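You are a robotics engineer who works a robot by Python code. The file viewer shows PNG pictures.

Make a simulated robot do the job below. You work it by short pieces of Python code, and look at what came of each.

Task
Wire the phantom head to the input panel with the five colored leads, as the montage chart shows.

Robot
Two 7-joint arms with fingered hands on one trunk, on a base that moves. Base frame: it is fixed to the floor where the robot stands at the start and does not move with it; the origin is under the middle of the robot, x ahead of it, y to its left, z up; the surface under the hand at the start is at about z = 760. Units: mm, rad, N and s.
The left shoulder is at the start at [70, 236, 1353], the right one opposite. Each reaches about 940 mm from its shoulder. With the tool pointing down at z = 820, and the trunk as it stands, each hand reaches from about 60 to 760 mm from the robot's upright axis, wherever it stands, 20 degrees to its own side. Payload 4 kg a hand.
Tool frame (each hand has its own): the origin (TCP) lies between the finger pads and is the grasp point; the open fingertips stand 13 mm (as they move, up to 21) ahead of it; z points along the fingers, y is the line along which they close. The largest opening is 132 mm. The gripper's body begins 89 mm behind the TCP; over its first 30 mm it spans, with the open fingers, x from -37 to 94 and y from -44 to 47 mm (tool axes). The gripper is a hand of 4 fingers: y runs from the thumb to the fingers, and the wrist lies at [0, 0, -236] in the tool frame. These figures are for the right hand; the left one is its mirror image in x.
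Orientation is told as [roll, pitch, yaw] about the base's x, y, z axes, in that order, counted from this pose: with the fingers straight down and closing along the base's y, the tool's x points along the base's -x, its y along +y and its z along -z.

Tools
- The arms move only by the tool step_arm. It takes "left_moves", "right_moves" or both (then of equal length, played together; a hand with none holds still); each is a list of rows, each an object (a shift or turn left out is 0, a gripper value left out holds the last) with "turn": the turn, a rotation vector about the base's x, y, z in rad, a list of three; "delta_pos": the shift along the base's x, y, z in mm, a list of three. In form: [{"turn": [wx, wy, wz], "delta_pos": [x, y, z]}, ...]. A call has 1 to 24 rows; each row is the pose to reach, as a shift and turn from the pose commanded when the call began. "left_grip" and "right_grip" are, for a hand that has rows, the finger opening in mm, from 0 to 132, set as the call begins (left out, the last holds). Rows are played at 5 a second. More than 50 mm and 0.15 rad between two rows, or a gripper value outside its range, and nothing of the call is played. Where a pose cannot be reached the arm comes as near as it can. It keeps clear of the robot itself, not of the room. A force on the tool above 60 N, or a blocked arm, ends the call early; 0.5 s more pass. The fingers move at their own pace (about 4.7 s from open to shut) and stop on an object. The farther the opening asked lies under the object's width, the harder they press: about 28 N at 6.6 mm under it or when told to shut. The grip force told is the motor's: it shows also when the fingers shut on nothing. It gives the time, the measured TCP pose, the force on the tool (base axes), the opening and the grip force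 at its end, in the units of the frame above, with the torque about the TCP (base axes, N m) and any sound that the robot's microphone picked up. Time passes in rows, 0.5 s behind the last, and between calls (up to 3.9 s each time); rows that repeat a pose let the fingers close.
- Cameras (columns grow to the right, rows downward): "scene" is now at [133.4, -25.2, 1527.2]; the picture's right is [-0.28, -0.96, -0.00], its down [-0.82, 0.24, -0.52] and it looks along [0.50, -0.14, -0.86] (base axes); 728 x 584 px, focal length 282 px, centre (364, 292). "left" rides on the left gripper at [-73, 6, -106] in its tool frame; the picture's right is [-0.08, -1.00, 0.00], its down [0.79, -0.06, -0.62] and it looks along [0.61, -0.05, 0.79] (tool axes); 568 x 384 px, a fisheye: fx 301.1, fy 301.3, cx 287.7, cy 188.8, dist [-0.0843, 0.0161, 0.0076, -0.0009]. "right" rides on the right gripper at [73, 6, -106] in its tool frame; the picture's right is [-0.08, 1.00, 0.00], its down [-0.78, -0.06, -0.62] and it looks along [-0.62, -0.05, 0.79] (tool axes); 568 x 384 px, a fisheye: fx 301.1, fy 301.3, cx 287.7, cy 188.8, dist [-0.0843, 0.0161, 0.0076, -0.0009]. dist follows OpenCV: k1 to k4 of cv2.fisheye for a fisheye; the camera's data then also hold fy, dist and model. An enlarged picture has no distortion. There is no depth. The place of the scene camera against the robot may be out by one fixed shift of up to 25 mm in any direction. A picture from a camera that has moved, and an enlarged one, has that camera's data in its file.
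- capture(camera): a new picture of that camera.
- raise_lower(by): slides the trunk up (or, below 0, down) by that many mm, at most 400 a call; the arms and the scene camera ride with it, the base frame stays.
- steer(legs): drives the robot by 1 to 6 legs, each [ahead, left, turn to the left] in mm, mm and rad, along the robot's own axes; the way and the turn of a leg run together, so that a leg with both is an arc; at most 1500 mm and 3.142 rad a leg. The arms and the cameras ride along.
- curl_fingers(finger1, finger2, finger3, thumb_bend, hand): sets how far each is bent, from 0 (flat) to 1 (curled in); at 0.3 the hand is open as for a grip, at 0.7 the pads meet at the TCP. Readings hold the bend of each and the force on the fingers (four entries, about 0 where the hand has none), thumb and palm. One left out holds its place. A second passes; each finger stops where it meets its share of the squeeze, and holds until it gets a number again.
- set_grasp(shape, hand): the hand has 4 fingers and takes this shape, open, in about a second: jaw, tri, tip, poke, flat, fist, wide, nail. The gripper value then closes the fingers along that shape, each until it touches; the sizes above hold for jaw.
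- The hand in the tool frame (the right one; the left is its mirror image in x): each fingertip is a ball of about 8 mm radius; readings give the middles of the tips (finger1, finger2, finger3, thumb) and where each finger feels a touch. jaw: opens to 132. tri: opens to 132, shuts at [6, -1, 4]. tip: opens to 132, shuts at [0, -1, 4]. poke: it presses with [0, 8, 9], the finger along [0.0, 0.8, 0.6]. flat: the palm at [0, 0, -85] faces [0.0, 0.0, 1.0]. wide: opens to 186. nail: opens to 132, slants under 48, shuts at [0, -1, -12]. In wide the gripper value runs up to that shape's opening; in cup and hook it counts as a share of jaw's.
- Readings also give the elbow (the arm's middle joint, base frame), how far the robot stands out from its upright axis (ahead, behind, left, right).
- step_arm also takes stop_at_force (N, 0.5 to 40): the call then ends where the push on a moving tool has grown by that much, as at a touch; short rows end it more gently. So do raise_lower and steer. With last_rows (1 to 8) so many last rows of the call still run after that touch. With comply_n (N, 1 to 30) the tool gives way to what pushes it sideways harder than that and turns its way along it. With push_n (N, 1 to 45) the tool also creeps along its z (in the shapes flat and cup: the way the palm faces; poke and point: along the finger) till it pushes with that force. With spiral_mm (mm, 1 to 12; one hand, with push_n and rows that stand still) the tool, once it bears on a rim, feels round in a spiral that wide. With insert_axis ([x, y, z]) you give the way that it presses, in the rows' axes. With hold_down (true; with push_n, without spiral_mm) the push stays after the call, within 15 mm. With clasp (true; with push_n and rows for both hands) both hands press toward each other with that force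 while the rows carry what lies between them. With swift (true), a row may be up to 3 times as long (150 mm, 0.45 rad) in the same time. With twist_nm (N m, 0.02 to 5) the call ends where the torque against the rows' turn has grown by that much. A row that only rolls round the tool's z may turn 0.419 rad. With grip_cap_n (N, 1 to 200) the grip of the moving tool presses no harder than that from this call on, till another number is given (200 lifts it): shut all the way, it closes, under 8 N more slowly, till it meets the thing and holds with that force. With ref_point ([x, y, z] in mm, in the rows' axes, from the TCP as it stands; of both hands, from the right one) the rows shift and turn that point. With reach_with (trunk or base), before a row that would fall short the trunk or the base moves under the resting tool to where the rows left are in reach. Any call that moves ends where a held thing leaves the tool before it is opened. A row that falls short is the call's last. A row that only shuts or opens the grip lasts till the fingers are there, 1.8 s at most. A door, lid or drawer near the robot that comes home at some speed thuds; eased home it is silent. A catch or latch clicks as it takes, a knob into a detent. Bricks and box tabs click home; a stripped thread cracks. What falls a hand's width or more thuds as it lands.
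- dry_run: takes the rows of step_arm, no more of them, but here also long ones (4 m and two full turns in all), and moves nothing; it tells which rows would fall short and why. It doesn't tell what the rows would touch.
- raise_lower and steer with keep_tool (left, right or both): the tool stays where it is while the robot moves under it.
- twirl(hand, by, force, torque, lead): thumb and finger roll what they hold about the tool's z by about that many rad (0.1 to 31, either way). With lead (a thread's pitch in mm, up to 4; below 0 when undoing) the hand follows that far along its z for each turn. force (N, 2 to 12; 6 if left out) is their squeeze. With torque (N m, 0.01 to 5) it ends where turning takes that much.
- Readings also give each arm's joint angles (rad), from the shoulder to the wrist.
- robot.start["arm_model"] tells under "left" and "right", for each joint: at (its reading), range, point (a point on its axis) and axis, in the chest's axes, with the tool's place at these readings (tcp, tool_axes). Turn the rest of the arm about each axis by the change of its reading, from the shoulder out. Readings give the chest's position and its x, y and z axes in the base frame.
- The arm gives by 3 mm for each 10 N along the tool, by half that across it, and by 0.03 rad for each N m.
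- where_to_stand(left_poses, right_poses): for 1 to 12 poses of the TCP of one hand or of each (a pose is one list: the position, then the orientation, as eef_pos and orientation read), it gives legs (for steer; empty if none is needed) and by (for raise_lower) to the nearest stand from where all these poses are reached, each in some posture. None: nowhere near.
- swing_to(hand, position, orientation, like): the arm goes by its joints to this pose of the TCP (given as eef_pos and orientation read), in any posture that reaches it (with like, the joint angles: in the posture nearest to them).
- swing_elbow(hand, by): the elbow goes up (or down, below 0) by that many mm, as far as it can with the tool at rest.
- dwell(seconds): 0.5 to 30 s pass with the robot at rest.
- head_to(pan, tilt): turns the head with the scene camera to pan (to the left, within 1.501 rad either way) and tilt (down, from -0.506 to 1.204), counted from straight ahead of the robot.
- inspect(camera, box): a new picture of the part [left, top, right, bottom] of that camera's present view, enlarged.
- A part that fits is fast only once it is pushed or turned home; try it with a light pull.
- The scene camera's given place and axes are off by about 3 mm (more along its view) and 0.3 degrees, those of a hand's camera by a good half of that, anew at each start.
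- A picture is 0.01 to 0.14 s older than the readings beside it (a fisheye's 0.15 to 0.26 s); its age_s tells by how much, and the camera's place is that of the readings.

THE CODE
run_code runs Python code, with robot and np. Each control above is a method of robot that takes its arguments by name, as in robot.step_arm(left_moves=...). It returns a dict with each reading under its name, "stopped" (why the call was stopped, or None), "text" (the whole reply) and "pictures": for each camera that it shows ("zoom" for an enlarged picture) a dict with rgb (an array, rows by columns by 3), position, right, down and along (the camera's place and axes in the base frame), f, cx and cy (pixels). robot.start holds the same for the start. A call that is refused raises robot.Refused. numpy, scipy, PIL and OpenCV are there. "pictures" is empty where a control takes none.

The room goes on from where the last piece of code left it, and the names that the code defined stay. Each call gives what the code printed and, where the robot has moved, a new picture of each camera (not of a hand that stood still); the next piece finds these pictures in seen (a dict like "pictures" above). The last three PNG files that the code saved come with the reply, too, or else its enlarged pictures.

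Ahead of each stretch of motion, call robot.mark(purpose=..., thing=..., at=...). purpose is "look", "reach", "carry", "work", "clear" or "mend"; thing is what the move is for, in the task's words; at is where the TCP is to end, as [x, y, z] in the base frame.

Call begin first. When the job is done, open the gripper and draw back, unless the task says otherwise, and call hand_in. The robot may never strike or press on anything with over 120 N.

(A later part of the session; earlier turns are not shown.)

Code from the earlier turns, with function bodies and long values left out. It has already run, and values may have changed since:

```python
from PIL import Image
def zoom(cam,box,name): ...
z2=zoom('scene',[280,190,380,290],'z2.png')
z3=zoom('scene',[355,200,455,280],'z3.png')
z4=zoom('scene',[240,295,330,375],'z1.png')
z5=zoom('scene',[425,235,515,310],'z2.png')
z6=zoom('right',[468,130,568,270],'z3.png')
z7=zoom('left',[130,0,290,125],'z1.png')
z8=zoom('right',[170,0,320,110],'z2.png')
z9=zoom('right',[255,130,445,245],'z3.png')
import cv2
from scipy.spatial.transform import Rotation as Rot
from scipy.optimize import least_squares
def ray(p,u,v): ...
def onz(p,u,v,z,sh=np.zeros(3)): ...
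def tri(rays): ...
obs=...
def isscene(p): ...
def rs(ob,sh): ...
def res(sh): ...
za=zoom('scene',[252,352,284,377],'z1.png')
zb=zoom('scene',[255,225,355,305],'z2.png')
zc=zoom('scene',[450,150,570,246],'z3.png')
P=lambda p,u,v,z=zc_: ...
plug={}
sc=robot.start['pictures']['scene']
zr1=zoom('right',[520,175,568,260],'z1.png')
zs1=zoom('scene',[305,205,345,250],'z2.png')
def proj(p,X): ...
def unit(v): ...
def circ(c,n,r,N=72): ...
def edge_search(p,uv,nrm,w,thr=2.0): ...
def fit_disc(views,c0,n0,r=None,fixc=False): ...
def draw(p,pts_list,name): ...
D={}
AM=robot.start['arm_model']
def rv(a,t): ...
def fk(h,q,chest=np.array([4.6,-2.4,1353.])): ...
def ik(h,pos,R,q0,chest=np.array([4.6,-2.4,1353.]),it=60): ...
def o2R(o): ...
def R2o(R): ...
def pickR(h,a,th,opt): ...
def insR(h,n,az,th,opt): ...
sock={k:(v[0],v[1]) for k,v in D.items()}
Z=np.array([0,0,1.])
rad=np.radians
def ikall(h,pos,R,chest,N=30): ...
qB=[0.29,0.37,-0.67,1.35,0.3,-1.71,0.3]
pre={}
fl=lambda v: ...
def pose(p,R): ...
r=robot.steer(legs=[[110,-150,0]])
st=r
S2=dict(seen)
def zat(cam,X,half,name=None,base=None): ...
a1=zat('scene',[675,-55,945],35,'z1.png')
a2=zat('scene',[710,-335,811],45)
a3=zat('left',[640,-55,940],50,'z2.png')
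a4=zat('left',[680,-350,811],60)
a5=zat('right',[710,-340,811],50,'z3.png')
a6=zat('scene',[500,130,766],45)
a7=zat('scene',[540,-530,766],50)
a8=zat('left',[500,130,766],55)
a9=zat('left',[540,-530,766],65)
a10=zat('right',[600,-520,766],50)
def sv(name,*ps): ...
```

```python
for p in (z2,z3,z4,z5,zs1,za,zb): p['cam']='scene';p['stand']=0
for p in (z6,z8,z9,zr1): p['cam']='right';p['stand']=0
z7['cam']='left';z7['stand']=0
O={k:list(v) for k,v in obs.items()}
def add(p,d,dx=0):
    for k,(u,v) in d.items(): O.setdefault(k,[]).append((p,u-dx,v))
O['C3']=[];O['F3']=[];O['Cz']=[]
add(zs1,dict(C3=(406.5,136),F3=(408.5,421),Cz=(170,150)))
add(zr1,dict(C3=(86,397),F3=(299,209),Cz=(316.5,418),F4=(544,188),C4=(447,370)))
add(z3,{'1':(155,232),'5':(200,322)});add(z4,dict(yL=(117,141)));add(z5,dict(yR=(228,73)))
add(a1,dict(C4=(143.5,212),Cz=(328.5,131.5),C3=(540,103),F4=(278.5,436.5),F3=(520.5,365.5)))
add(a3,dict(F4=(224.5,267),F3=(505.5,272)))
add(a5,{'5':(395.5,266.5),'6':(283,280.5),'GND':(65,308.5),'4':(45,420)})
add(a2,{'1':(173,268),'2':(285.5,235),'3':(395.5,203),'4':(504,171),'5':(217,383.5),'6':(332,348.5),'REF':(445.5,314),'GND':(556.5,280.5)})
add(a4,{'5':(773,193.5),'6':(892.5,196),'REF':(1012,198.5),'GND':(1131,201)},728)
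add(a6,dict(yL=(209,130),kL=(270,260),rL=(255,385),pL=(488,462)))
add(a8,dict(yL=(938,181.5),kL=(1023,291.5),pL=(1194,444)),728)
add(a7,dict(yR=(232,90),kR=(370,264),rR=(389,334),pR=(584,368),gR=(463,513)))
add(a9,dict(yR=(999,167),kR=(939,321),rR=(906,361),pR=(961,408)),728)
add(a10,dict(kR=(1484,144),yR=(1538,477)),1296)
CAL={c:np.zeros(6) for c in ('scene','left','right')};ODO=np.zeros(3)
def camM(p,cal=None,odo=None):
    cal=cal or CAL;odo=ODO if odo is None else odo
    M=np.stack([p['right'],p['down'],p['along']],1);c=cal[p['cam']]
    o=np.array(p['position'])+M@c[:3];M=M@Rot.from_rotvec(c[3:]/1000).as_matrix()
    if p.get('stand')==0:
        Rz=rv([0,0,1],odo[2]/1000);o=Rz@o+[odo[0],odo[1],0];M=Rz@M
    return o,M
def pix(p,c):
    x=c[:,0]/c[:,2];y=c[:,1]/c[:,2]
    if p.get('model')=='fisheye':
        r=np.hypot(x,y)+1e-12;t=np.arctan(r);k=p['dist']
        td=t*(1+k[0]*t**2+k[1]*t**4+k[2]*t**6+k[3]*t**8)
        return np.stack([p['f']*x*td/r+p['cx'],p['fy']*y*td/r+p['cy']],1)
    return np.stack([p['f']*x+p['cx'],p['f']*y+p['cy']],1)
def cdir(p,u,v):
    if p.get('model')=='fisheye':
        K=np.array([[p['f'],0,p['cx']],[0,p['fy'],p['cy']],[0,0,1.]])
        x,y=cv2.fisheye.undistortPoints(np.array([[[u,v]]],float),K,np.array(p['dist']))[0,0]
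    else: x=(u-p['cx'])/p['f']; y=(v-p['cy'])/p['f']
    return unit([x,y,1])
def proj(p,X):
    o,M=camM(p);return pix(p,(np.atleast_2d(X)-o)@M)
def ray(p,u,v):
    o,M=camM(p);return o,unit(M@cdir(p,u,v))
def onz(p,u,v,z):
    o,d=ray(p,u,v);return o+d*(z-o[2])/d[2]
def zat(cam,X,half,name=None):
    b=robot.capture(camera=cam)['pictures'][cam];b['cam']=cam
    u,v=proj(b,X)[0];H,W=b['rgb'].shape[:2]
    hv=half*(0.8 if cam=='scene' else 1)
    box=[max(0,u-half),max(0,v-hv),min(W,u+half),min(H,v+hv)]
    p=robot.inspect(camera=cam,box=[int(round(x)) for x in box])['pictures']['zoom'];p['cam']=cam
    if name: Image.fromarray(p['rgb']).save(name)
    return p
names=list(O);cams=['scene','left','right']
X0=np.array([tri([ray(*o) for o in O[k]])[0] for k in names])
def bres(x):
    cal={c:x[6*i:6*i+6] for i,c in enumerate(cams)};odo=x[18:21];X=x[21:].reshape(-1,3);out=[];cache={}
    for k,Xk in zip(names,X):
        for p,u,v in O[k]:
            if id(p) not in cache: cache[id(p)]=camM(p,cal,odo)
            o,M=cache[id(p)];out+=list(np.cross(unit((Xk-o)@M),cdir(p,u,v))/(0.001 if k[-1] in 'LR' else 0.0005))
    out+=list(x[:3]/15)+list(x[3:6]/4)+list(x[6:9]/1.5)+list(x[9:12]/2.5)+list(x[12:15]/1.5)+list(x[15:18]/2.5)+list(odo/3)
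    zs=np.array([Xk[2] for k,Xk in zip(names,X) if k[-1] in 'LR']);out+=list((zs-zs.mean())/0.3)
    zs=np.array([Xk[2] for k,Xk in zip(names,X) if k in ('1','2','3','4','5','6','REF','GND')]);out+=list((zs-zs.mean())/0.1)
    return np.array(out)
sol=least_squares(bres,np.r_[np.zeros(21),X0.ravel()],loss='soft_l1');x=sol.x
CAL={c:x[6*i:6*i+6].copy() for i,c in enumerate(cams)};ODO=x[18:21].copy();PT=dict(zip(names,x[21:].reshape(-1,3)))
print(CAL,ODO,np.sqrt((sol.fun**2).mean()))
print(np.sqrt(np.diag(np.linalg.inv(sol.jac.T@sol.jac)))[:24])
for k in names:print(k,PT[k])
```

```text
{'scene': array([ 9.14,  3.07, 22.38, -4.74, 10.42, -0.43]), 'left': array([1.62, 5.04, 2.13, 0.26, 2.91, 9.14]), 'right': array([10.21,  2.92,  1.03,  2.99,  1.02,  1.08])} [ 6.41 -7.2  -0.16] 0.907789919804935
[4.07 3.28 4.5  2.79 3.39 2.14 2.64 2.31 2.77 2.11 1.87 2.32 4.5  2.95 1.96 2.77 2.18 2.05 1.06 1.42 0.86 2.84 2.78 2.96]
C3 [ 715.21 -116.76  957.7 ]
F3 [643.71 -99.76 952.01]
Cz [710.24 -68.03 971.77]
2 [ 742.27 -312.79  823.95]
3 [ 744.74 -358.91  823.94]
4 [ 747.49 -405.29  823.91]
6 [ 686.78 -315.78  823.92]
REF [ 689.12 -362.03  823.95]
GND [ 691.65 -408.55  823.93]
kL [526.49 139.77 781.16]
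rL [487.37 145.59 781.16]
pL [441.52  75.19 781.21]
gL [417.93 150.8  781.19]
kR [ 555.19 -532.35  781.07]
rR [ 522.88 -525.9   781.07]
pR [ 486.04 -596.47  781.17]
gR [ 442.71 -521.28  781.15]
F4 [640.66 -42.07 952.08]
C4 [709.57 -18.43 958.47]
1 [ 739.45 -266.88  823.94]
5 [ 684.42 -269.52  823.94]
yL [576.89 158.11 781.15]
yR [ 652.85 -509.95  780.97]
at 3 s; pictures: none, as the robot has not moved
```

```python
views=[(c,s_) for c in cams for s_ in (0,1)]
def bres(x,full=False):
    cal={c:x[6*i:6*i+6] for i,c in enumerate(cams)};odo=x[18:21];V=x[21:57].reshape(6,6);X=x[57:].reshape(-1,3);out=[];cache={};rep=[]
    for k,Xk in zip(names,X):
        for p,u,v in O[k]:
            if id(p) not in cache:
                vi=views.index((p['cam'],p.get('stand',1)))
                cache[id(p)]=camM(p,{p['cam']:cal[p['cam']]+V[vi]},odo)
            o,M=cache[id(p)];e=(pix(p,((Xk-o)@M)[None])[0]-[u,v]);rep.append((k,p['cam'],p.get('stand',1),e))
            out+=list(e/(1.5 if k[-1] in 'LR' else 0.6))
    if full:return rep
    out+=list(x[:3]/15)+list(x[3:6]/4)+list(x[6:9]/1.5)+list(x[9:12]/2.5)+list(x[12:15]/1.5)+list(x[15:18]/2.5)+list(odo/3)+list((V/[.5,.5,.5,1.5,1.5,1.5]).ravel())
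    zs=np.array([Xk[2] for k,Xk in zip(names,X) if k[-1] in 'LR']);out+=list((zs-zs.mean())/0.3)+[(zs.mean()-766)/4]
    zs=np.array([Xk[2] for k,Xk in zip(names,X) if k in ('1','2','3','4','5','6','REF','GND')]);out+=list((zs-zs.mean())/0.1)
    return np.array(out)
sol=least_squares(bres,np.r_[np.zeros(57),X0.ravel()]);x=sol.x
CAL={c:x[6*i:6*i+6].copy() for i,c in enumerate(cams)};ODO=x[18:21].copy();PT=dict(zip(names,x[57:].reshape(-1,3)))
print(CAL,ODO,np.sqrt((sol.fun**2).mean()));print(x[21:57].reshape(6,6))
print(np.sqrt(np.diag(np.linalg.inv(sol.jac.T@sol.jac)))[:21])
for k in names:print(k,PT[k])
print([r for r in bres(x,True) if np.linalg.norm(r[3])>1.5])
```

```text
{'scene': array([15.11, 12.61,  2.11,  0.51,  3.42, -0.71]), 'left': array([-0.45,  1.97,  0.21, -0.19,  0.91,  3.93]), 'right': array([-0.05,  0.92,  1.8 , -0.3 , -0.65, -1.2 ])} [ 1.24 -1.07 -1.48] 0.42490038434217264
[[-0.28  0.35 -0.31 -0.32 -0.29 -0.75]
 [ 0.3  -0.34  0.31  0.39  0.77  0.65]
 [ 0.13 -0.13  0.07  0.3   0.53  0.31]
 [-0.18  0.34 -0.04 -0.37 -0.2   1.1 ]
 [-0.28  0.1   0.45 -0.18 -1.9  -0.02]
 [ 0.27  0.   -0.25  0.07  1.66 -0.42]]
[1.98 1.81 2.65 1.96 2.12 1.79 1.37 1.16 1.2  2.01 1.68 1.75 1.38 1.19 1.15 1.9  1.67 1.67 0.88 1.02 1.28]
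C3 [ 720.23 -110.29  947.6 ]
F3 [645.5  -93.24 941.71]
Cz [715.31 -59.39 961.86]
2 [ 748.48 -314.24  809.59]
3 [ 751.1  -362.11  809.59]
4 [ 753.8  -410.14  809.58]
6 [ 690.59 -317.32  809.58]
REF [ 693.21 -365.28  809.59]
GND [ 695.83 -413.32  809.58]
kL [522.74 156.58 765.13]
rL [481.79 162.45 765.12]
pL [434.42  88.8  765.2 ]
gL [408.96 167.97 765.12]
kR [ 554.19 -541.49  765.15]
rR [ 520.44 -535.43  765.08]
pR [ 482.07 -608.8   765.08]
gR [ 437.07 -530.42  765.11]
F4 [642.24 -32.94 941.7 ]
C4 [714.6   -8.   947.76]
1 [ 745.66 -266.24  809.58]
5 [ 688.04 -269.28  809.6 ]
yL [575.26 176.28 765.11]
yR [ 655.59 -517.72  765.02]
[('yR', 'scene', 0, array([ 0.28, -1.48])), ('yR', 'left', 1, array([-1.18,  1.44]))]
at 3 s; pictures: none, as the robot has not moved
```

```python
Vv=x[21:57].reshape(6,6)
def fit_normal(p,h,c0,n0):
    # single view, free centre, fixed radius
    x=np.r_[c0,n0[0]/n0[2],n0[1]/n0[2]]
    o,d=ray(p,*h);x[:3]=o+d*((c0-o)@d)
    for w in (6,4,3,2.5):
        uv=proj(p,circ(x[:3],unit([x[3],x[4],1]),12.))
        t=np.roll(uv,-1,0)-np.roll(uv,1,0);nr=np.stack([t[:,1],-t[:,0]],1);nr/=np.linalg.norm(nr,axis=1)[:,None]
        e,ok=edge_search(p,uv,nr,w)
        x=least_squares(lambda x:((proj(p,circ(x[:3],unit([x[3],x[4],1]),12.))-e)*nr).sum(1)[ok],x,loss='cauchy',f_scale=.7).x
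    return x[:3],unit([x[3],x[4],1])
for k in ('F3','F4','C3','Cz','C4'):
    ns=[]
    for p,u,v in O[k]:
        c,n=fit_normal(p,(u,v),PT[k],D[k][1]);ns.append(n);print(k,p['cam'],c,np.round(n,3).tolist())
    sock[k]=(PT[k].copy(),unit(np.median(ns,0)))
for k in ('1','2','3','4','5','6','REF','GND'): sock[k]=(PT[k].copy(),Z)
for k in plug: plug[k]=(PT[k].copy(),plug[k][1])
CH=np.array(st['chest position'])
for h,S in (('left','L'),('right','R')):
    A,d=plug['y'+S];R=pickR(h,d,rad(20),'B');p=A-d*32+[0,0,130]
    q,e,m,_=ik(h,p,R,qB,CH);pre[h]=(p,R,q);print(h,p,R2o(R),q,e,m)
    for t in np.linspace(0,1,9):
        pp,RR,pts,_=fk(h,np.array(AM[h]['at'])*(1-t)+q*t,CH);print('  ',pp.round(),RR[:,2],pts[5].round(),pts[3].round())
```

```text
F3 scene [631.85 -92.21 957.17] [-0.373, -0.212, 0.903]
F3 right [645.31 -91.81 941.78] [-0.388, -0.211, 0.897]
F3 scene [639.42 -93.3  950.  ] [-0.598, -0.095, 0.796]
F3 left [646.39 -94.36 945.77] [-0.375, -0.168, 0.912]
F4 right [643.04 -29.87 941.06] [-0.403, 0.143, 0.904]
F4 scene [633.62 -34.9  953.85] [-0.42, 0.16, 0.893]
F4 left [643.27 -35.94 946.52] [-0.403, 0.168, 0.9]
C3 scene [ 708.63 -109.14  958.66] [-0.077, -0.274, 0.959]
C3 right [ 715.81 -113.3   950.21] [-0.087, -0.289, 0.953]
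C3 scene [ 742.31 -105.5   916.89] [-0.133, -0.216, 0.967]
Cz scene [716.23 -60.1  961.11] [-0.116, -0.035, 0.993]
Cz right [710.32 -64.15 964.77] [-0.102, -0.012, 0.995]
Cz scene [722.75 -55.12 951.36] [-0.131, 0.081, 0.988]
C4 right [710.43 -12.62 950.31] [-0.113, 0.27, 0.956]
C4 scene [705.62 -10.04 957.9 ] [-0.101, 0.279, 0.955]
left [578.9  144.49 895.11] [ 0.    0.35 -1.46] [ 0.14  0.35 -0.41  1.73  0.21 -1.89  0.26] 2.27939950890013e-13 0.11473627420258214
   [ 592. -168. 1083.] [ 0.01 -0.   -1.  ] [ 590. -168. 1320.] [ 524.  100. 1464.]
   [ 598. -277. 1079.] [ 0.1  -0.34 -0.93] [ 574. -196. 1300.] [ 527.  109. 1400.]
   [ 626. -349. 1109.] [ 0.25 -0.59 -0.77] [ 568. -210. 1291.] [ 518.  118. 1336.]
   [ 681. -362. 1143.] [ 0.46 -0.66 -0.6 ] [ 573. -207. 1285.] [ 497.  128. 1276.]
   [ 746. -310. 1150.] [ 0.67 -0.53 -0.52] [ 588. -185. 1273.] [ 465.  140. 1221.]
   [ 787. -207. 1113.] [ 0.77 -0.26 -0.58] [ 605. -145. 1250.] [ 423.  152. 1173.]
   [ 777.  -77. 1041.] [ 0.68  0.04 -0.73] [ 616.  -88. 1214.] [ 373.  164. 1134.]
   [703.  48. 959.] [ 0.38  0.27 -0.88] [ 612.  -16. 1167.] [ 316.  178. 1106.]
   [579. 144. 895.] [-0.04  0.34 -0.94] [ 588.   64. 1117.] [ 254.  191. 1090.]
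right [ 652.47 -485.87  895.02] [ 0.   -0.35 -1.47] [ 0.26  0.31 -0.32  1.53  0.16 -1.75 -0.02] 4.543138563994413e-13 0.25954697056124365
   [ 594. -612. 1112.] [ 0.01 -0.   -1.  ] [ 592. -612. 1348.] [ 342. -656. 1566.]
   [ 644. -677. 1109.] [ 0.33 -0.03 -0.94] [ 567. -671. 1333.] [ 285. -701. 1523.]
   [ 674. -739. 1105.] [ 0.56 -0.13 -0.82] [ 542. -708. 1298.] [ 236. -728. 1461.]
   [ 684. -789. 1087.] [ 0.67 -0.29 -0.69] [ 527. -721. 1249.] [ 203. -734. 1387.]
   [ 678. -814. 1050.] [ 0.65 -0.45 -0.61] [ 526. -706. 1195.] [ 189. -719. 1308.]
   [ 667. -799.  998.] [ 0.53 -0.57 -0.63] [ 541. -665. 1146.] [ 194. -684. 1232.]
   [ 658. -738.  942.] [ 0.37 -0.59 -0.71] [ 570. -597. 1111.] [ 217. -631. 1168.]
   [ 655. -630.  902.] [ 0.2  -0.51 -0.84] [ 608. -509. 1099.] [ 253. -564. 1122.]
   [ 652. -486.  895.] [ 0.03 -0.34 -0.94] [ 645. -405. 1117.] [ 295. -485. 1100.]
at 3 s; pictures: none, as the robot has not moved
```

```python
Rh=rv(Z,0.055)
for k,n in dict(F3=(-.394,-.172,.903),F4=(-.394,.172,.903),C3=(-.098,-.277,.956),C4=(-.098,.277,.956),Cz=(-.103,0,.995)).items(): sock[k]=(PT[k].copy(),unit(Rh@n))
sc2=S2['scene'];sc2['cam']='scene';sc['cam']='scene'
print('chart top corners',tri([ray(sc,453,105),ray(sc2,415,153)]),'bottom',tri([ray(sc,441,187),ray(sc2,410,227)]))
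hp=np.array([[x_,y_,z_] for x_ in(-30,30) for y_,z_ in((111,-10),(-85,10),(80,13))]+[[-90,6,-110]])
def clear(pts):
    dh=np.linalg.norm((pts-[715,-58,860])/[110,85,105],axis=1).min()
    return (dh-1)*100, 895-pts[:,0].max()
h='left';A,d=plug['yL']
for p,pit,th in (([520,120,1000],10,0),([480,120,980],10,0),([480,140,950],5,5),([450,140,930],0,5),([500,150,950],5,5),([480,60,1000],15,0)):
  for q5 in (0.3,-0.5):
    R=rv([0,1,0],-rad(pit))@pickR(h,d,rad(th),'B');q0=np.array(qB);q0[4]=q5
    q,e,m,_=ik(h,np.array(p,float),R,q0,CH,it=60 if q5>0 else 9)
    a=fk(h,AM[h]['at'],CH)[0];dev=0;cl=[]
    for t in np.linspace(0,1,21):
        pp,RR,pts,_=fk(h,np.array(AM[h]['at'])*(1-t)+q*t,CH);cl.append(clear(pp+hp@RR.T))
        u=np.clip((pp-a)@(p-a)/((p-a)@(p-a)),0,1);dev=max(dev,np.linalg.norm(pp-a-u*(p-a)))
    print(p,pit,th,q,round(e,1),round(m,2),'dev',round(dev),'clear',np.min(cl,0))
```

```text
chart top corners (array([ 918.69, -546.98, 1087.82]), [np.float64(0.7122671091379291), np.float64(0.7122671091377902)]) bottom (array([ 878.14, -556.41,  825.24]), [np.float64(1.7459029245887234), np.float64(1.7459029245884532)])
[520, 120, 1000] 10 0 [-0.14  0.2  -0.07  2.28  0.42 -1.98 -0.14] 0.0 0.03 dev 302 clear [112.26 114.69]
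[520, 120, 1000] 10 0 [-0.11 -0.16  0.24  2.28 -0.23 -1.97  0.04] 0.0 0.03 dev 360 clear [120.09 120.15]
[480, 120, 980] 10 0 [-0.28  0.24 -0.11  2.34  0.52 -1.9  -0.18] 0.0 0.1 dev 296 clear [ 95.14 135.44]
[480, 120, 980] 10 0 [-0.26 -0.19  0.25  2.35 -0.21 -1.89  0.01] 0.0 0.12 dev 363 clear [110.09 139.45]
[480, 140, 950] 5 5 [-0.25  0.27 -0.11  2.23  0.4  -1.91 -0.07] 0.0 0.1 dev 273 clear [ 66.83 120.85]
[480, 140, 950] 5 5 [-0.25 -0.05  0.19  2.24 -0.23 -1.9   0.14] 0.0 0.1 dev 316 clear [ 75.6 127.4]
[450, 140, 930] 0 5 [-0.3   0.26 -0.11  2.21  0.38 -1.93 -0.07] 0.0 0.08 dev 267 clear [ 47.49 125.52]
[450, 140, 930] 0 5 [-0.29 -0.05  0.18  2.22 -0.23 -1.93  0.14] 0.0 0.08 dev 309 clear [ 54.5  132.32]
[500, 150, 950] 5 5 [-0.2   0.24 -0.07  2.18  0.38 -1.92 -0.11] 0.0 0.09 dev 280 clear [ 71.26 103.82]
[500, 150, 950] 5 5 [-0.18 -0.05  0.22  2.18 -0.25 -1.91  0.12] 0.0 0.1 dev 317 clear [ 80.56 109.58]
[480, 60, 1000] 15 0 [-0.25  0.39 -0.38  2.43  0.51 -1.85  0.14] 0.0 0.08 dev 260 clear [ 96.72 182.3 ]
[480, 60, 1000] 15 0 [-0.34 -0.07  0.    2.43 -0.22 -1.84  0.29] 0.0 0.08 dev 332 clear [108.67 198.02]
at 3 s; pictures: none, as the robot has not moved
```

```python
h='left';A,d=plug['yL'];p=np.array([500,100,1020.])
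R=rv([0,1,0],-rad(18))@pickR(h,d,0,'B');q0=np.array(qB);q0[4]=0.6
q,e,m,_=ik(h,p,R,q0,CH);print(q,e,m)
robot.mark(purpose='reach',thing='yellow lead, left plug',at=fl(A-d*32))
r=robot.set_grasp(shape='tip',hand='left');print(r['left_fingertips'],r['left_bend'])
r=robot.swing_to(hand='left',position=fl(p),orientation=fl(R2o(R)),like=fl(q));print(r['text']);st=r
```

```text
[-0.24  0.37 -0.25  2.44  0.63 -1.86 -0.09] 1.7972417096051884e-13 0.07288851533400287
[[-23.8, 101.6, -10.9], [-0.1, 73.5, 5.1], [22.8, 100.3, -10.6], [0.0, -76.3, 4.5]] [0.03, 0.3, 0.03, 0.26]
time_s: 9.7
left_eef_pos: [500.8, 99.8, 1021.0]
left_orientation: [0.311, -0.032, -1.466]
left_force: [0.3, -0.5, -0.4]
left_ft_torque: [0.0, 0.02, -0.03]
left_width: 132.1
left_grasp_force: 0.1
left_shape: tip
left_bend: [0.02, 0.3, 0.01, 0.3]
left_finger forces: [0.1, 0.0, 0.1, 0.0, 0.0, 0.0]
left_fingertips: [[-23.3, 101.4, -11.8], [-0.1, 73.5, 5.1], [23.4, 101.8, -12.6], [0.0, -76.3, 4.5]]
left_joint angles: [-0.241, 0.358, -0.239, 2.449, 0.599, -1.866, -0.07]
left_elbow: [132.1, 201.5, 1084.3]
right_eef_pos: [595.1, -611.8, 1105.7]
right_orientation: [0.001, 0.002, -0.004]
right_force: [-0.3, -1.1, -0.4]
right_ft_torque: [0.01, -0.02, 0.01]
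right_width: 131.9
right_grasp_force: 0.1
right_shape: jaw
right_bend: [0.3, 0.3, 0.3, 0.3]
right_finger forces: [0.0, 0.1, 0.0, 0.0, 0.1, 0.0]
right_fingertips: [[23.3, 74.0, 4.5], [0.1, 74.0, 5.6], [-22.8, 74.0, 5.6], [-0.4, -74.7, 4.6]]
right_joint angles: [-0.695, 2.236, 0.25, 1.784, -0.923, 0.374, 0.658]
right_elbow: [342.0, -653.8, 1562.5]
trunk travel left (down, up): [-893.0, 47.0]
robot x, y, heading: [107.6, -148.1, -0.001]
stands out: [542.0, 288.0, 420.0, 586.0]
chest position: [112.8, -150.0, 1413.3]
chest axes: [[1.0, -0.0029, -0.0022], [0.0029, 1.0, 0.0009], [0.0022, -0.0009, 1.0]]
head pan, tilt: [-0.283, 1.025]
at 10 s; pictures: scene, left
```

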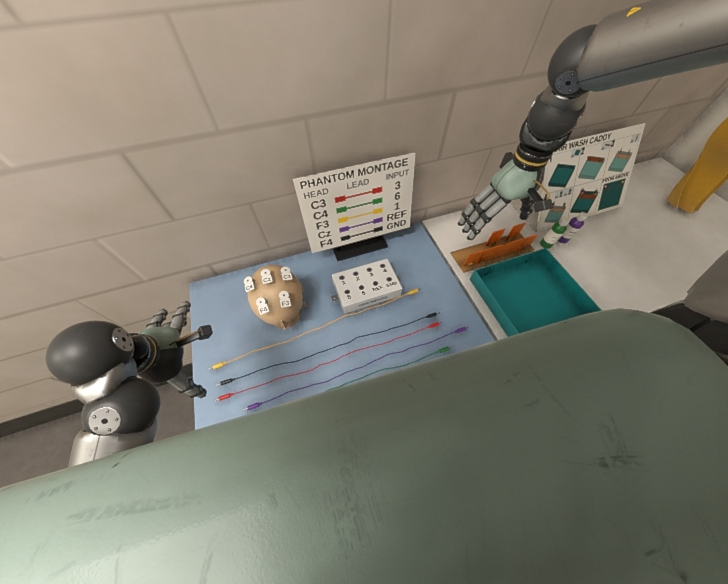

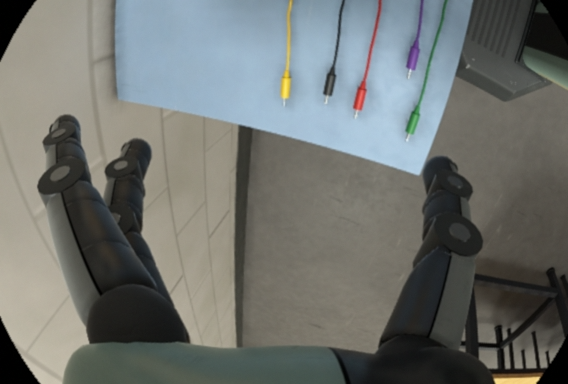

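```python
b1=zat('left',[490,130,766],85,'z1.png')
b0=zat('scene',[675,-55,945],35,'z3.png')
h='right';A,d=plug['yR'];p=np.array([610,-480,960.])
R=rv([0,1,0],-rad(8))@pickR(h,d,rad(8),'B');q0=np.array(qB);q0[4]=0.3
q,e,m,_=ik(h,p,R,q0,CH);print(q,e,m)
robot.mark(purpose='reach',thing='yellow lead, right plug',at=fl(A-d*32))
r=robot.set_grasp(shape='tip',hand='right')
r=robot.swing_to(hand='right',position=fl(p),orientation=fl(R2o(R)),like=fl(q));print(r['text']);st=r
b2=zat('right',[550,-520,766],110,'z2.png')
```

```text
[ 0.07  0.21 -0.04  1.91  0.27 -1.84 -0.3 ] 3.161083437934915e-13 0.1695650478155033
time_s: 16.3
left_eef_pos: [500.2, 101.8, 1019.4]
left_orientation: [0.311, -0.032, -1.466]
left_force: [0.2, -1.3, -0.1]
left_ft_torque: [0.03, -0.02, 0.01]
left_width: 132.1
left_grasp_force: 0.2
left_shape: tip
left_bend: [0.02, 0.3, 0.01, 0.3]
left_finger forces: [0.1, 0.1, 0.1, 0.0, 0.0, 0.1]
left_fingertips: [[-23.3, 101.4, -11.8], [-0.1, 73.5, 5.1], [23.4, 101.8, -12.6], [0.0, -76.3, 4.5]]
left_joint angles: [-0.244, 0.356, -0.237, 2.445, 0.6, -1.862, -0.072]
left_elbow: [129.5, 203.5, 1089.0]
right_eef_pos: [610.8, -481.8, 959.4]
right_orientation: [0.138, -0.157, -1.494]
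right_force: [0.6, 0.6, -0.4]
right_ft_torque: [0.01, -0.01, 0.03]
right_width: 131.9
right_grasp_force: 0.0
right_shape: tip
right_bend: [0.01, 0.3, 0.01, 0.3]
right_finger forces: [0.1, 0.1, 0.0, 0.0, 0.1, 0.0]
right_fingertips: [[22.9, 101.2, -12.5], [0.1, 74.0, 5.6], [-23.0, 102.4, -12.2], [-0.9, -75.6, 3.4]]
right_joint angles: [0.068, 0.206, -0.023, 1.918, 0.227, -1.838, -0.281]
right_elbow: [233.3, -452.6, 1074.1]
trunk travel left (down, up): [-893.0, 47.0]
robot x, y, heading: [107.6, -148.1, -0.001]
stands out: [615.0, 288.0, 420.0, 365.0]
chest position: [111.3, -148.7, 1414.3]
chest axes: [[1.0, -0.0029, -0.0019], [0.0029, 1.0, 0.0], [0.0019, 0.0, 1.0]]
head pan, tilt: [-0.283, 1.025]
at 16 s; pictures: scene, right, z1.png, z3.png, z2.png
```

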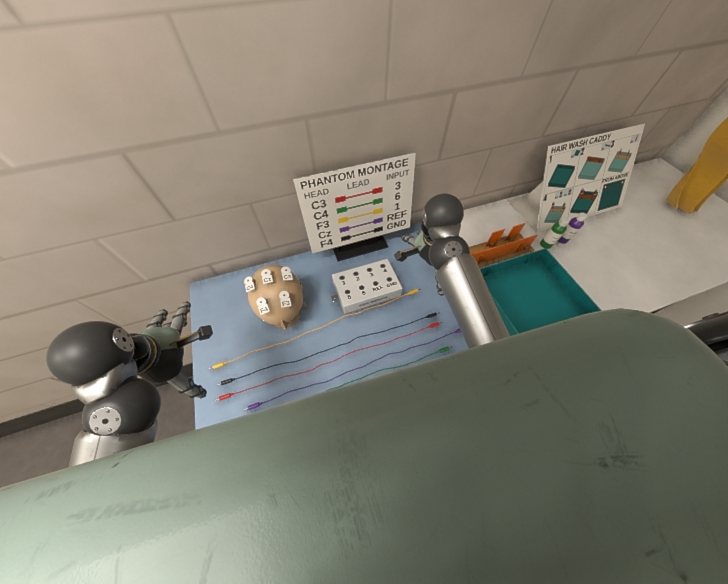

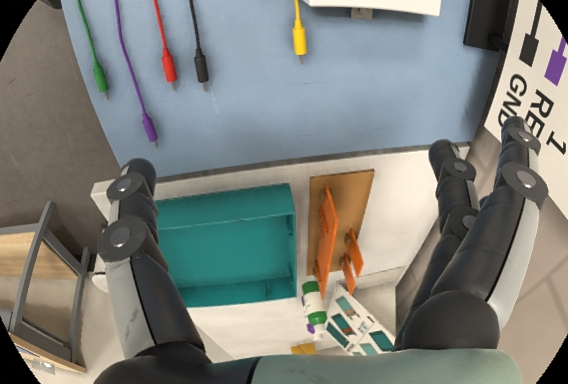

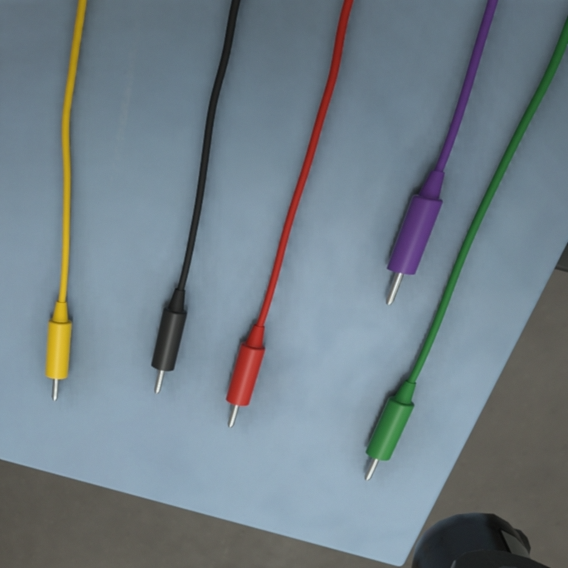

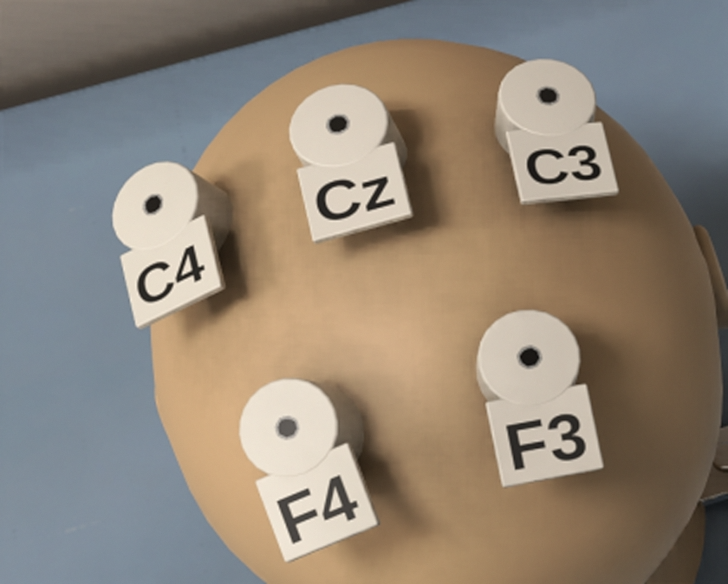

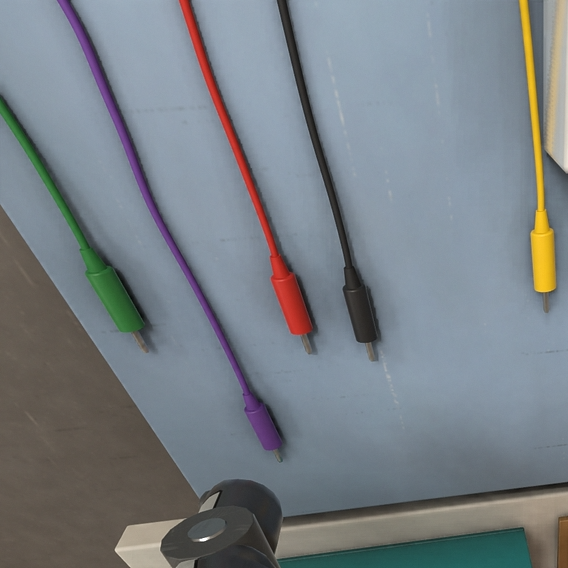

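```python
from scipy.interpolate import CubicSpline, PchipInterpolator
from scipy.spatial.transform import RotationSpline, Slerp
for p,dd in ((b1,dict(yL=((55,401),(62,303)),kL=((157,393),(180,290)),rL=((230,428),(260,326)),pL=((389,305),(440,170)),gL=((367,480),(411,382)))),
             (b2,dict(yR=((546,313),(541,211)),kR=((374,362),(349,268)),rR=((312,354),(276,256)),pR=((281,462),(248,395)),gR=((147,353),(87,250))))):
    for k,(a,b) in dd.items():
        A=onz(p,*a,765.1);B=onz(p,*b,765.1);d=unit(A-B)
        print(k,A-plug[k][0],np.linalg.norm(A-B),np.degrees(np.arctan2(d[1],d[0])-np.arctan2(plug[k][1][1],plug[k][1][0])))
def cur(h): return np.array(st[h+'_eef_pos'],float),o2R(st[h+'_orientation'])
def dense(h,wps):
    p0,R_0=cur(h);Ps=np.array([p0]+[np.array(w[0],float) for w in wps]);Rs=Rot.from_matrix([R_0]+[w[1] for w in wps])
    seg=np.array([max(np.linalg.norm(Ps[i+1]-Ps[i])/50,(Rs[i+1]*Rs[i].inv()).magnitude()/0.15,1e-4) for i in range(len(wps))])
    t=np.r_[0,np.cumsum(seg)];tt=np.linspace(0,t[-1],400)
    Pp=PchipInterpolator(t,Ps)(tt)
    rvv=PchipInterpolator(t,(Rs*Rs[0].inv()).as_rotvec())(tt);RR=Rot.from_rotvec(rvv)
    ds=np.maximum(np.linalg.norm(np.diff(Pp,axis=0),axis=1)/50,(RR[1:]*RR[:-1].inv()).magnitude()/0.15)
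    return np.r_[0,np.cumsum(ds+1e-9)],Pp-p0,rvv
def ease(n):
    w=np.ones(n);k=min(3,n//3)
    for i in range(k): w[i]=w[-1-i]=(i+1)/(k+1)
    return np.cumsum(w)/w.sum(),w.max()/w.sum()
def plan(left=None,right=None,n=None,speed=0.75):
    Dn={h:dense(h,w) for h,w in (('left',left),('right',right)) if w}
    L=max(d[0][-1] for d in Dn.values());m=n or 2
    while L*ease(m)[1]>speed and m<24:m+=1
    assert L*ease(m)[1]<0.99,('too long',L)
    u=ease(m)[0];out={}
    for h,(s_,Pp,rvv) in Dn.items():
        out[h+'_moves']=[{'delta_pos':[float(np.interp(a*s_[-1],s_,Pp[:,i])) for i in range(3)],'turn':[float(np.interp(a*s_[-1],s_,rvv[:,i])) for i in range(3)]} for a in u]
    return out
def show(r,hs=('left','right')):
    print('t',r['time_s'],'stopped:',r['stopped'],{k:v for k,v in r.items() if k not in robot.start and k!='pictures'})
    for h in hs: print(' ',h,r[h+'_eef_pos'],r[h+'_orientation'],'F',r[h+'_force'],'T',r[h+'_ft_torque'],'w',r[h+'_width'],'g',r[h+'_grasp_force'],r[h+'_finger forces'],'\n    tips',r[h+'_fingertips'],'q',r[h+'_joint angles'])
def step(**kw):
    global st
    st=robot.step_arm(**kw);show(st,[h for h in ('left','right') if h+'_moves' in kw]);return st
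def dry(mv):
    t=robot.dry_run(**mv)['text'];print('DRY',t);return 'fall short' not in t
def go(left=None,right=None,n=None,speed=0.75,**kw):
    mv=plan(left,right,n,speed);t=robot.dry_run(**mv)['text']
    if 'would fall short' in t: print('NOT RUN',t);raise RuntimeError('short')
    return step(**mv,**kw)
PINCH=np.array([0,-1,5.])
def pickpose(h,k,th,dz,s=33):
    A,d=plug[k];R=pickR(h,d,rad(th),'B');c=A-d*s;c[2]=767.2+dz
    return c-R@PINCH,R
mv=plan(left=[pickpose('left','yL',28,25)],right=[pickpose('right','yR',28,25)],n=18);dry(mv)
for h,k in (('left','yL'),('right','yR')):
    q,e,m,pts=ik(h,*pickpose(h,k,28,0),st[h+'_joint angles'],CH);print(q,pts[3:])
# camera box check on the start picture
zc['cam']='scene';zc['stand']=0;s0=robot.start;Rr=o2R(s0['right_orientation'])
box=np.array([[x_,y_,z_] for x_,z_ in ((81,-100),(65,-112),(93,-116),(77,-128)) for y_ in np.linspace(-14,26,15)])
draw(zc,[s0['right_eef_pos']+box@Rr.T,s0['right_eef_pos']+np.array(s0['right_fingertips'])@Rr.T],'z1.png')
```

```text
yL [-2.92  5.21 -0.01] 50.83517502840265 0.05117446747652292
kL [-3.01  4.41 -0.03] 50.806396342349316 0.4238873077981158
rL [-3.37  5.05 -0.02] 51.590701389606195 -0.12663116885208958
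pL [-3.75  4.14 -0.1 ] 51.88653982757216 -0.120192764472323
gL [-4.12  4.7  -0.02] 51.16755174584726 0.3616442295670069
yR [-1.3   1.25  0.08] 51.01640801116247 0.7221011895393862
kR [-1.06  0.47 -0.05] 51.39008412952175 1.720176592633279
rR [-0.59  1.02  0.02] 51.206525538598356 1.8340068609753266
pR [-1.67  0.98  0.02] 50.18795156536997 0.810372464630283
gR [-2.13  0.87 -0.01] 50.74475323227031 0.5132617149956897
DRY every row is in reach
left fingertips at the last pose, as now bent (base frame): [[684.0, 126.0, 797.0], [653.0, 150.0, 793.0], [680.0, 166.0, 819.0], [504.0, 132.0, 793.0]]
right fingertips at the last pose, as now bent (base frame): [[751.0, -445.0, 797.0], [726.0, -476.0, 793.0], [755.0, -485.0, 819.0], [577.0, -490.0, 793.0]]
[ 0.23  0.31 -0.67  1.28  0.29 -1.61  0.39] [[ 283.18  170.15 1091.79]
 [ 517.61   50.06  991.29]
 [ 592.85   30.91  980.3 ]
 [ 589.89   56.63  931.77]]
[ 0.35  0.29 -0.6   1.1   0.18 -1.43  0.2 ] [[ 320.36 -469.43 1105.98]
 [ 567.24 -387.91  997.13]
 [ 642.27 -372.03  980.26]
 [ 644.83 -397.69  931.68]]
at 16 s; pictures: scene, z1.png
```

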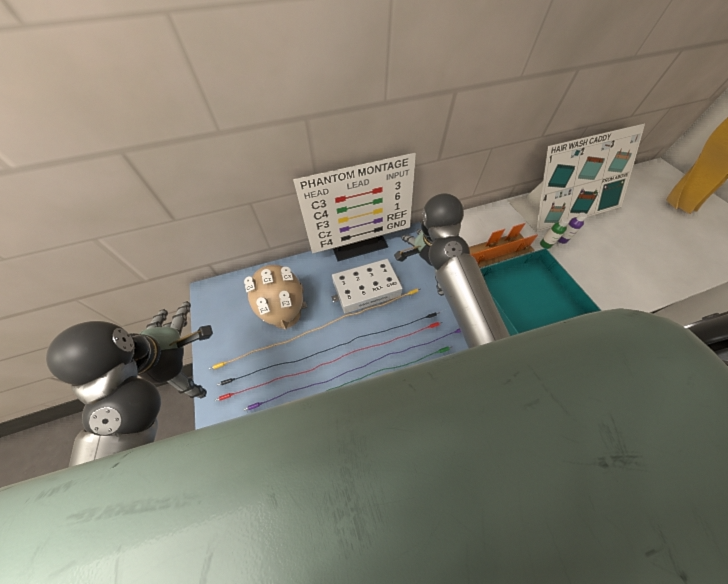

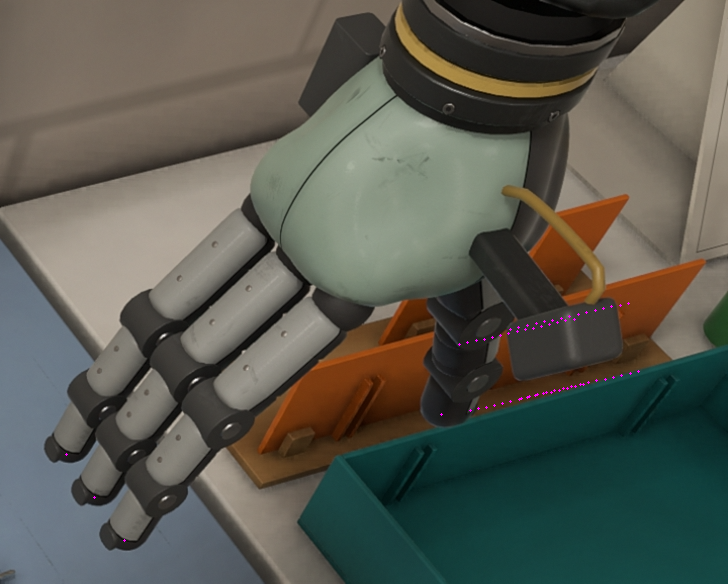

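```python
for k in plug:
    A,d=plug[k]
    plug[k]=(A+([-2,3,0] if k[1]=='L' else [-.8,.6,0]),unit(rv(Z,rad(0.1 if k[1]=='L' else .5))@d))
robot.mark(purpose='reach',thing='yellow lead, both plugs',at=fl(pickpose('right','yR',28,0)[0]))
go(left=[pickpose('left','yL',28,20)],right=[pickpose('right','yR',28,20)],n=18,left_grip=22,right_grip=22)
cl=zat('left',plug['yL'][0]-plug['yL'][1]*28+[0,0,10],75);cr=zat('right',plug['yR'][0]-plug['yR'][1]*28+[0,0,10],75);sv('z1.png',cl,cr)
sl=zat('scene',plug['yL'][0]-plug['yL'][1]*28+[0,0,10],40);sr=zat('scene',plug['yR'][0]-plug['yR'][1]*28+[0,0,10],40);sv('z2.png',sl,sr)
```

```text
t 20.4 stopped: None {'right_touch': [[28.5, 80.0, -31.2], None, None, None], "left joints allow a turn about the tool's z of": [4.887, -3.665], "right joints allow a turn about the tool's z of": [3.665, -5.411]}
  left [578.0, 141.6, 792.3] [0.0, 0.486, -1.454] F [0.3, 0.4, 0.2] T [-0.01, 0.01, 0.0] w 22.4 g 0.0 [0.0, 0.1, 0.0, 0.0, 0.0, 0.0] 
    tips [[-22.8, 102.6, -12.6], [0.8, 18.6, 4.9], [22.8, 103.7, -12.9], [-0.1, -20.8, 3.6]] q [0.225, 0.339, -0.681, 1.374, 0.367, -1.676, 0.332]
  right [653.5, -483.7, 794.6] [0.026, -0.477, -1.492] F [0.8, -5.4, 6.2] T [0.4, -0.49, -0.46] w 22.4 g 0.1 [7.7, 0.0, 0.0, 0.0, 0.0, 0.0] 
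    tips [[22.6, 99.9, -10.6], [0.5, 19.1, 5.2], [-23.2, 101.1, -11.2], [0.0, -21.2, 3.7]] q [0.314, 0.316, -0.572, 1.218, 0.271, -1.485, 0.106]
at 20 s; pictures: scene, right, left, z1.png, z2.png
```

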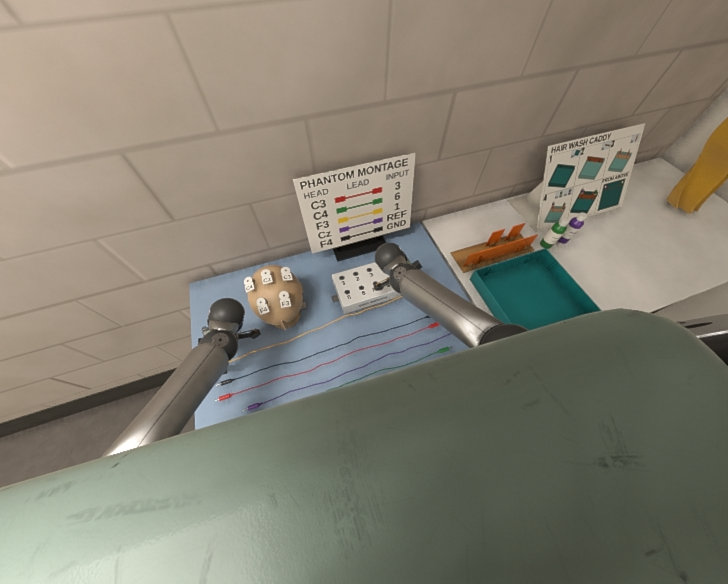

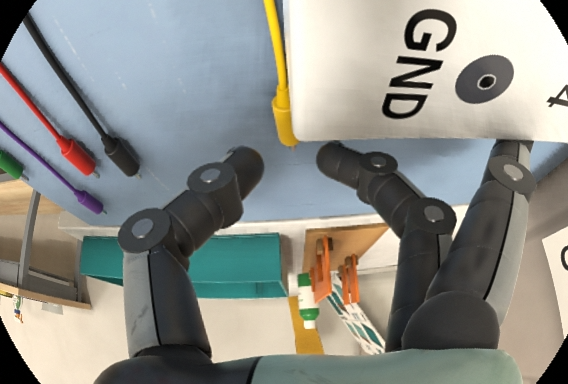

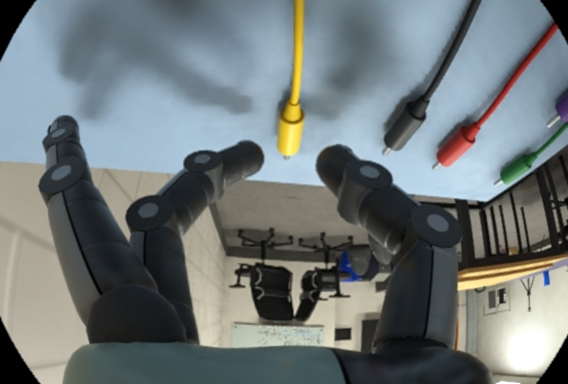

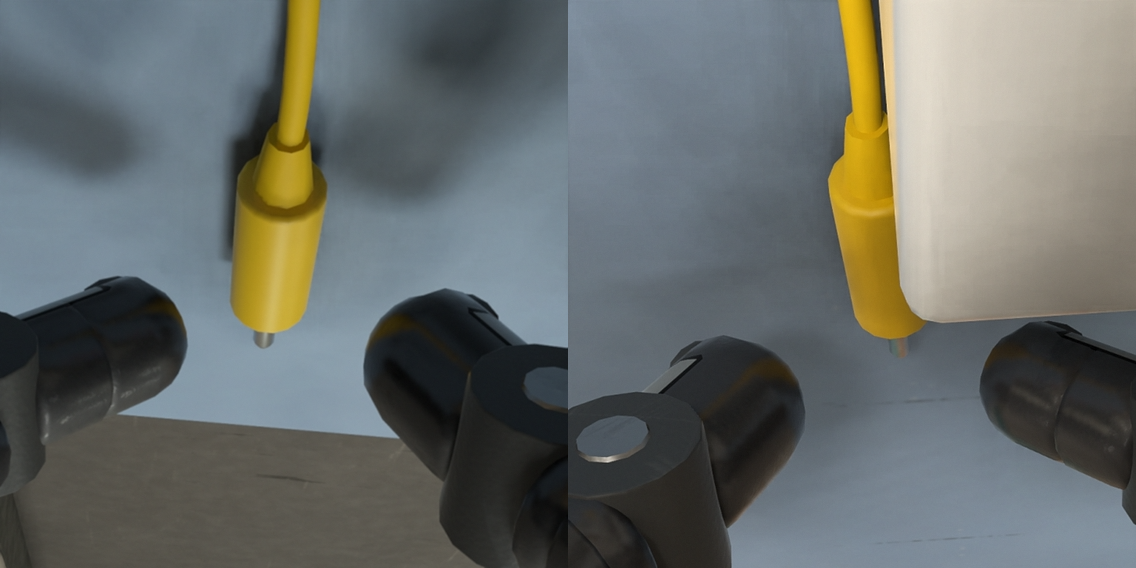

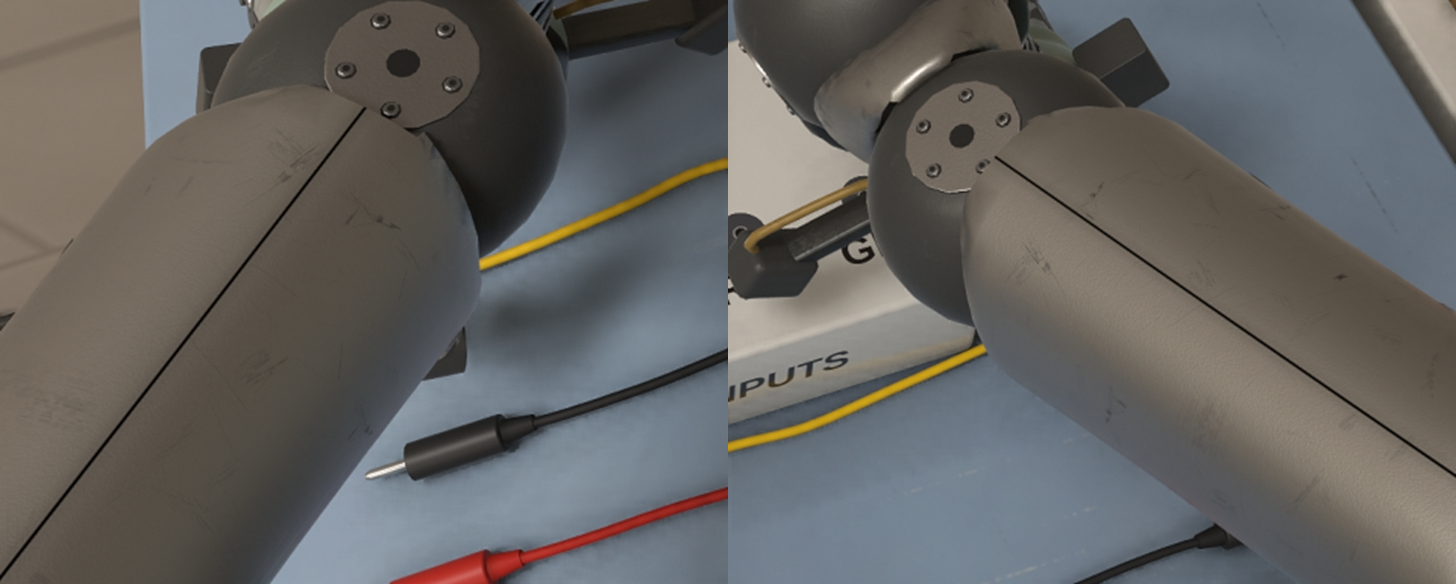

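```python
def toolcam(p,stt=None):
    stt=stt or st;h=p['cam'];o,M=camM(p);R=o2R(stt[h+'_orientation'])
    return R.T@(o-stt[h+'_eef_pos']),R.T@M
print(toolcam(cl),toolcam(cr))
def sph_outline(p,c,r,N=40):
    o,_=camM(p);n=unit(c-o);L=np.linalg.norm(c-o);a=unit(np.cross(n,[.3,.5,.8]));b=np.cross(n,a);t=np.linspace(0,2*np.pi,N,endpoint=False)
    return c-n*r*r/L+r*np.sqrt(1-r*r/L/L)*(np.outer(np.cos(t),a)+np.outer(np.sin(t),b))
G=dict(r=6.,s0=14.,s1=42.,s2=51.,r1=4.,r2=2.4)
def plug_curves(p,tip,d,G=G):
    o,_=camM(p);w=o-tip;sc_=-(w@d);w=w-d*(w@d);rho=np.linalg.norm(w);e1=w/rho;e2=np.cross(d,e1)
    pt=lambda s,r,a: tip-np.outer(s,d)+r[:,None]*(np.outer(np.cos(a),e1)+np.outer(np.sin(a),e2))
    def arc(s,r,a0,a1,n): return pt(np.full(n,s),np.full(n,r),np.linspace(a0,a1,n))
    def line(sa,ra,sb,rb,sg,n):
        rc=ra+(rb-ra)*(sc_-sa)/(sb-sa);a=np.arccos(np.clip(rc/rho,-1,1))
        return pt(np.linspace(sa,sb,n),np.linspace(ra,rb,n),np.full(n,sg*a))
    C={'front':arc(G['s0'],G['r'],-1.35,1.35,24),'sideA':line(G['s0']+1,G['r'],G['s1']-1.5,G['r'],1,24),'sideB':line(G['s0']+1,G['r'],G['s1']-1.5,G['r'],-1,24),
       'rearA':arc(G['s1']-.6,G['r'],1.5,2.2,8),'rearB':arc(G['s1']-.6,G['r'],-2.2,-1.5,8),
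       'coneA':line(G['s1']+3,G['r1']+(G['r2']-G['r1'])/3,G['s2'],G['r2'],1,8),'coneB':line(G['s1']+3,G['r1']+(G['r2']-G['r1'])/3,G['s2'],G['r2'],-1,8),
       'top':arc(G['s2'],G['r2'],-2,2,12),'rearN':arc(G['s1']-.3,G['r']-.3,-1.3,1.3,16),'pin':arc(2.5,2.,-np.pi,np.pi,12),'tip':arc(0,.3,0,3,3)}
    return C
def overlay(p,curves,scale=1):
    im=cv2.resize(p['rgb'],None,fx=scale,fy=scale,interpolation=cv2.INTER_CUBIC)
    for pts in curves:
        for u,v in proj(p,pts):
            if abs(u)<5000 and abs(v)<5000: cv2.circle(im,(int(round(u*scale)),int(round(v*scale))),1,(255,0,255),-1)
    return {'rgb':im}
ims=[]
for p,h,k in ((cl,'left','yL'),(cr,'right','yR')):
    P_,R=cur(h);tips=P_+np.array(st[h+'_fingertips'])@R.T
    ims.append(overlay(p,[sph_outline(p,tips[1],8),sph_outline(p,tips[3],9.5)]+list(plug_curves(p,*plug[k]).values())))
sv('z1.png',*ims)
```

```text
(array([ -71.91,    7.54, -106.43]), array([[-0.08,  0.79,  0.61],
       [-1.  , -0.06, -0.05],
       [-0.  , -0.62,  0.79]])) (array([  70.44,    6.13, -104.58]), array([[-0.08, -0.78, -0.61],
       [ 1.  , -0.06, -0.05],
       [ 0.  , -0.62,  0.79]]))
at 20 s; pictures: z1.png
```

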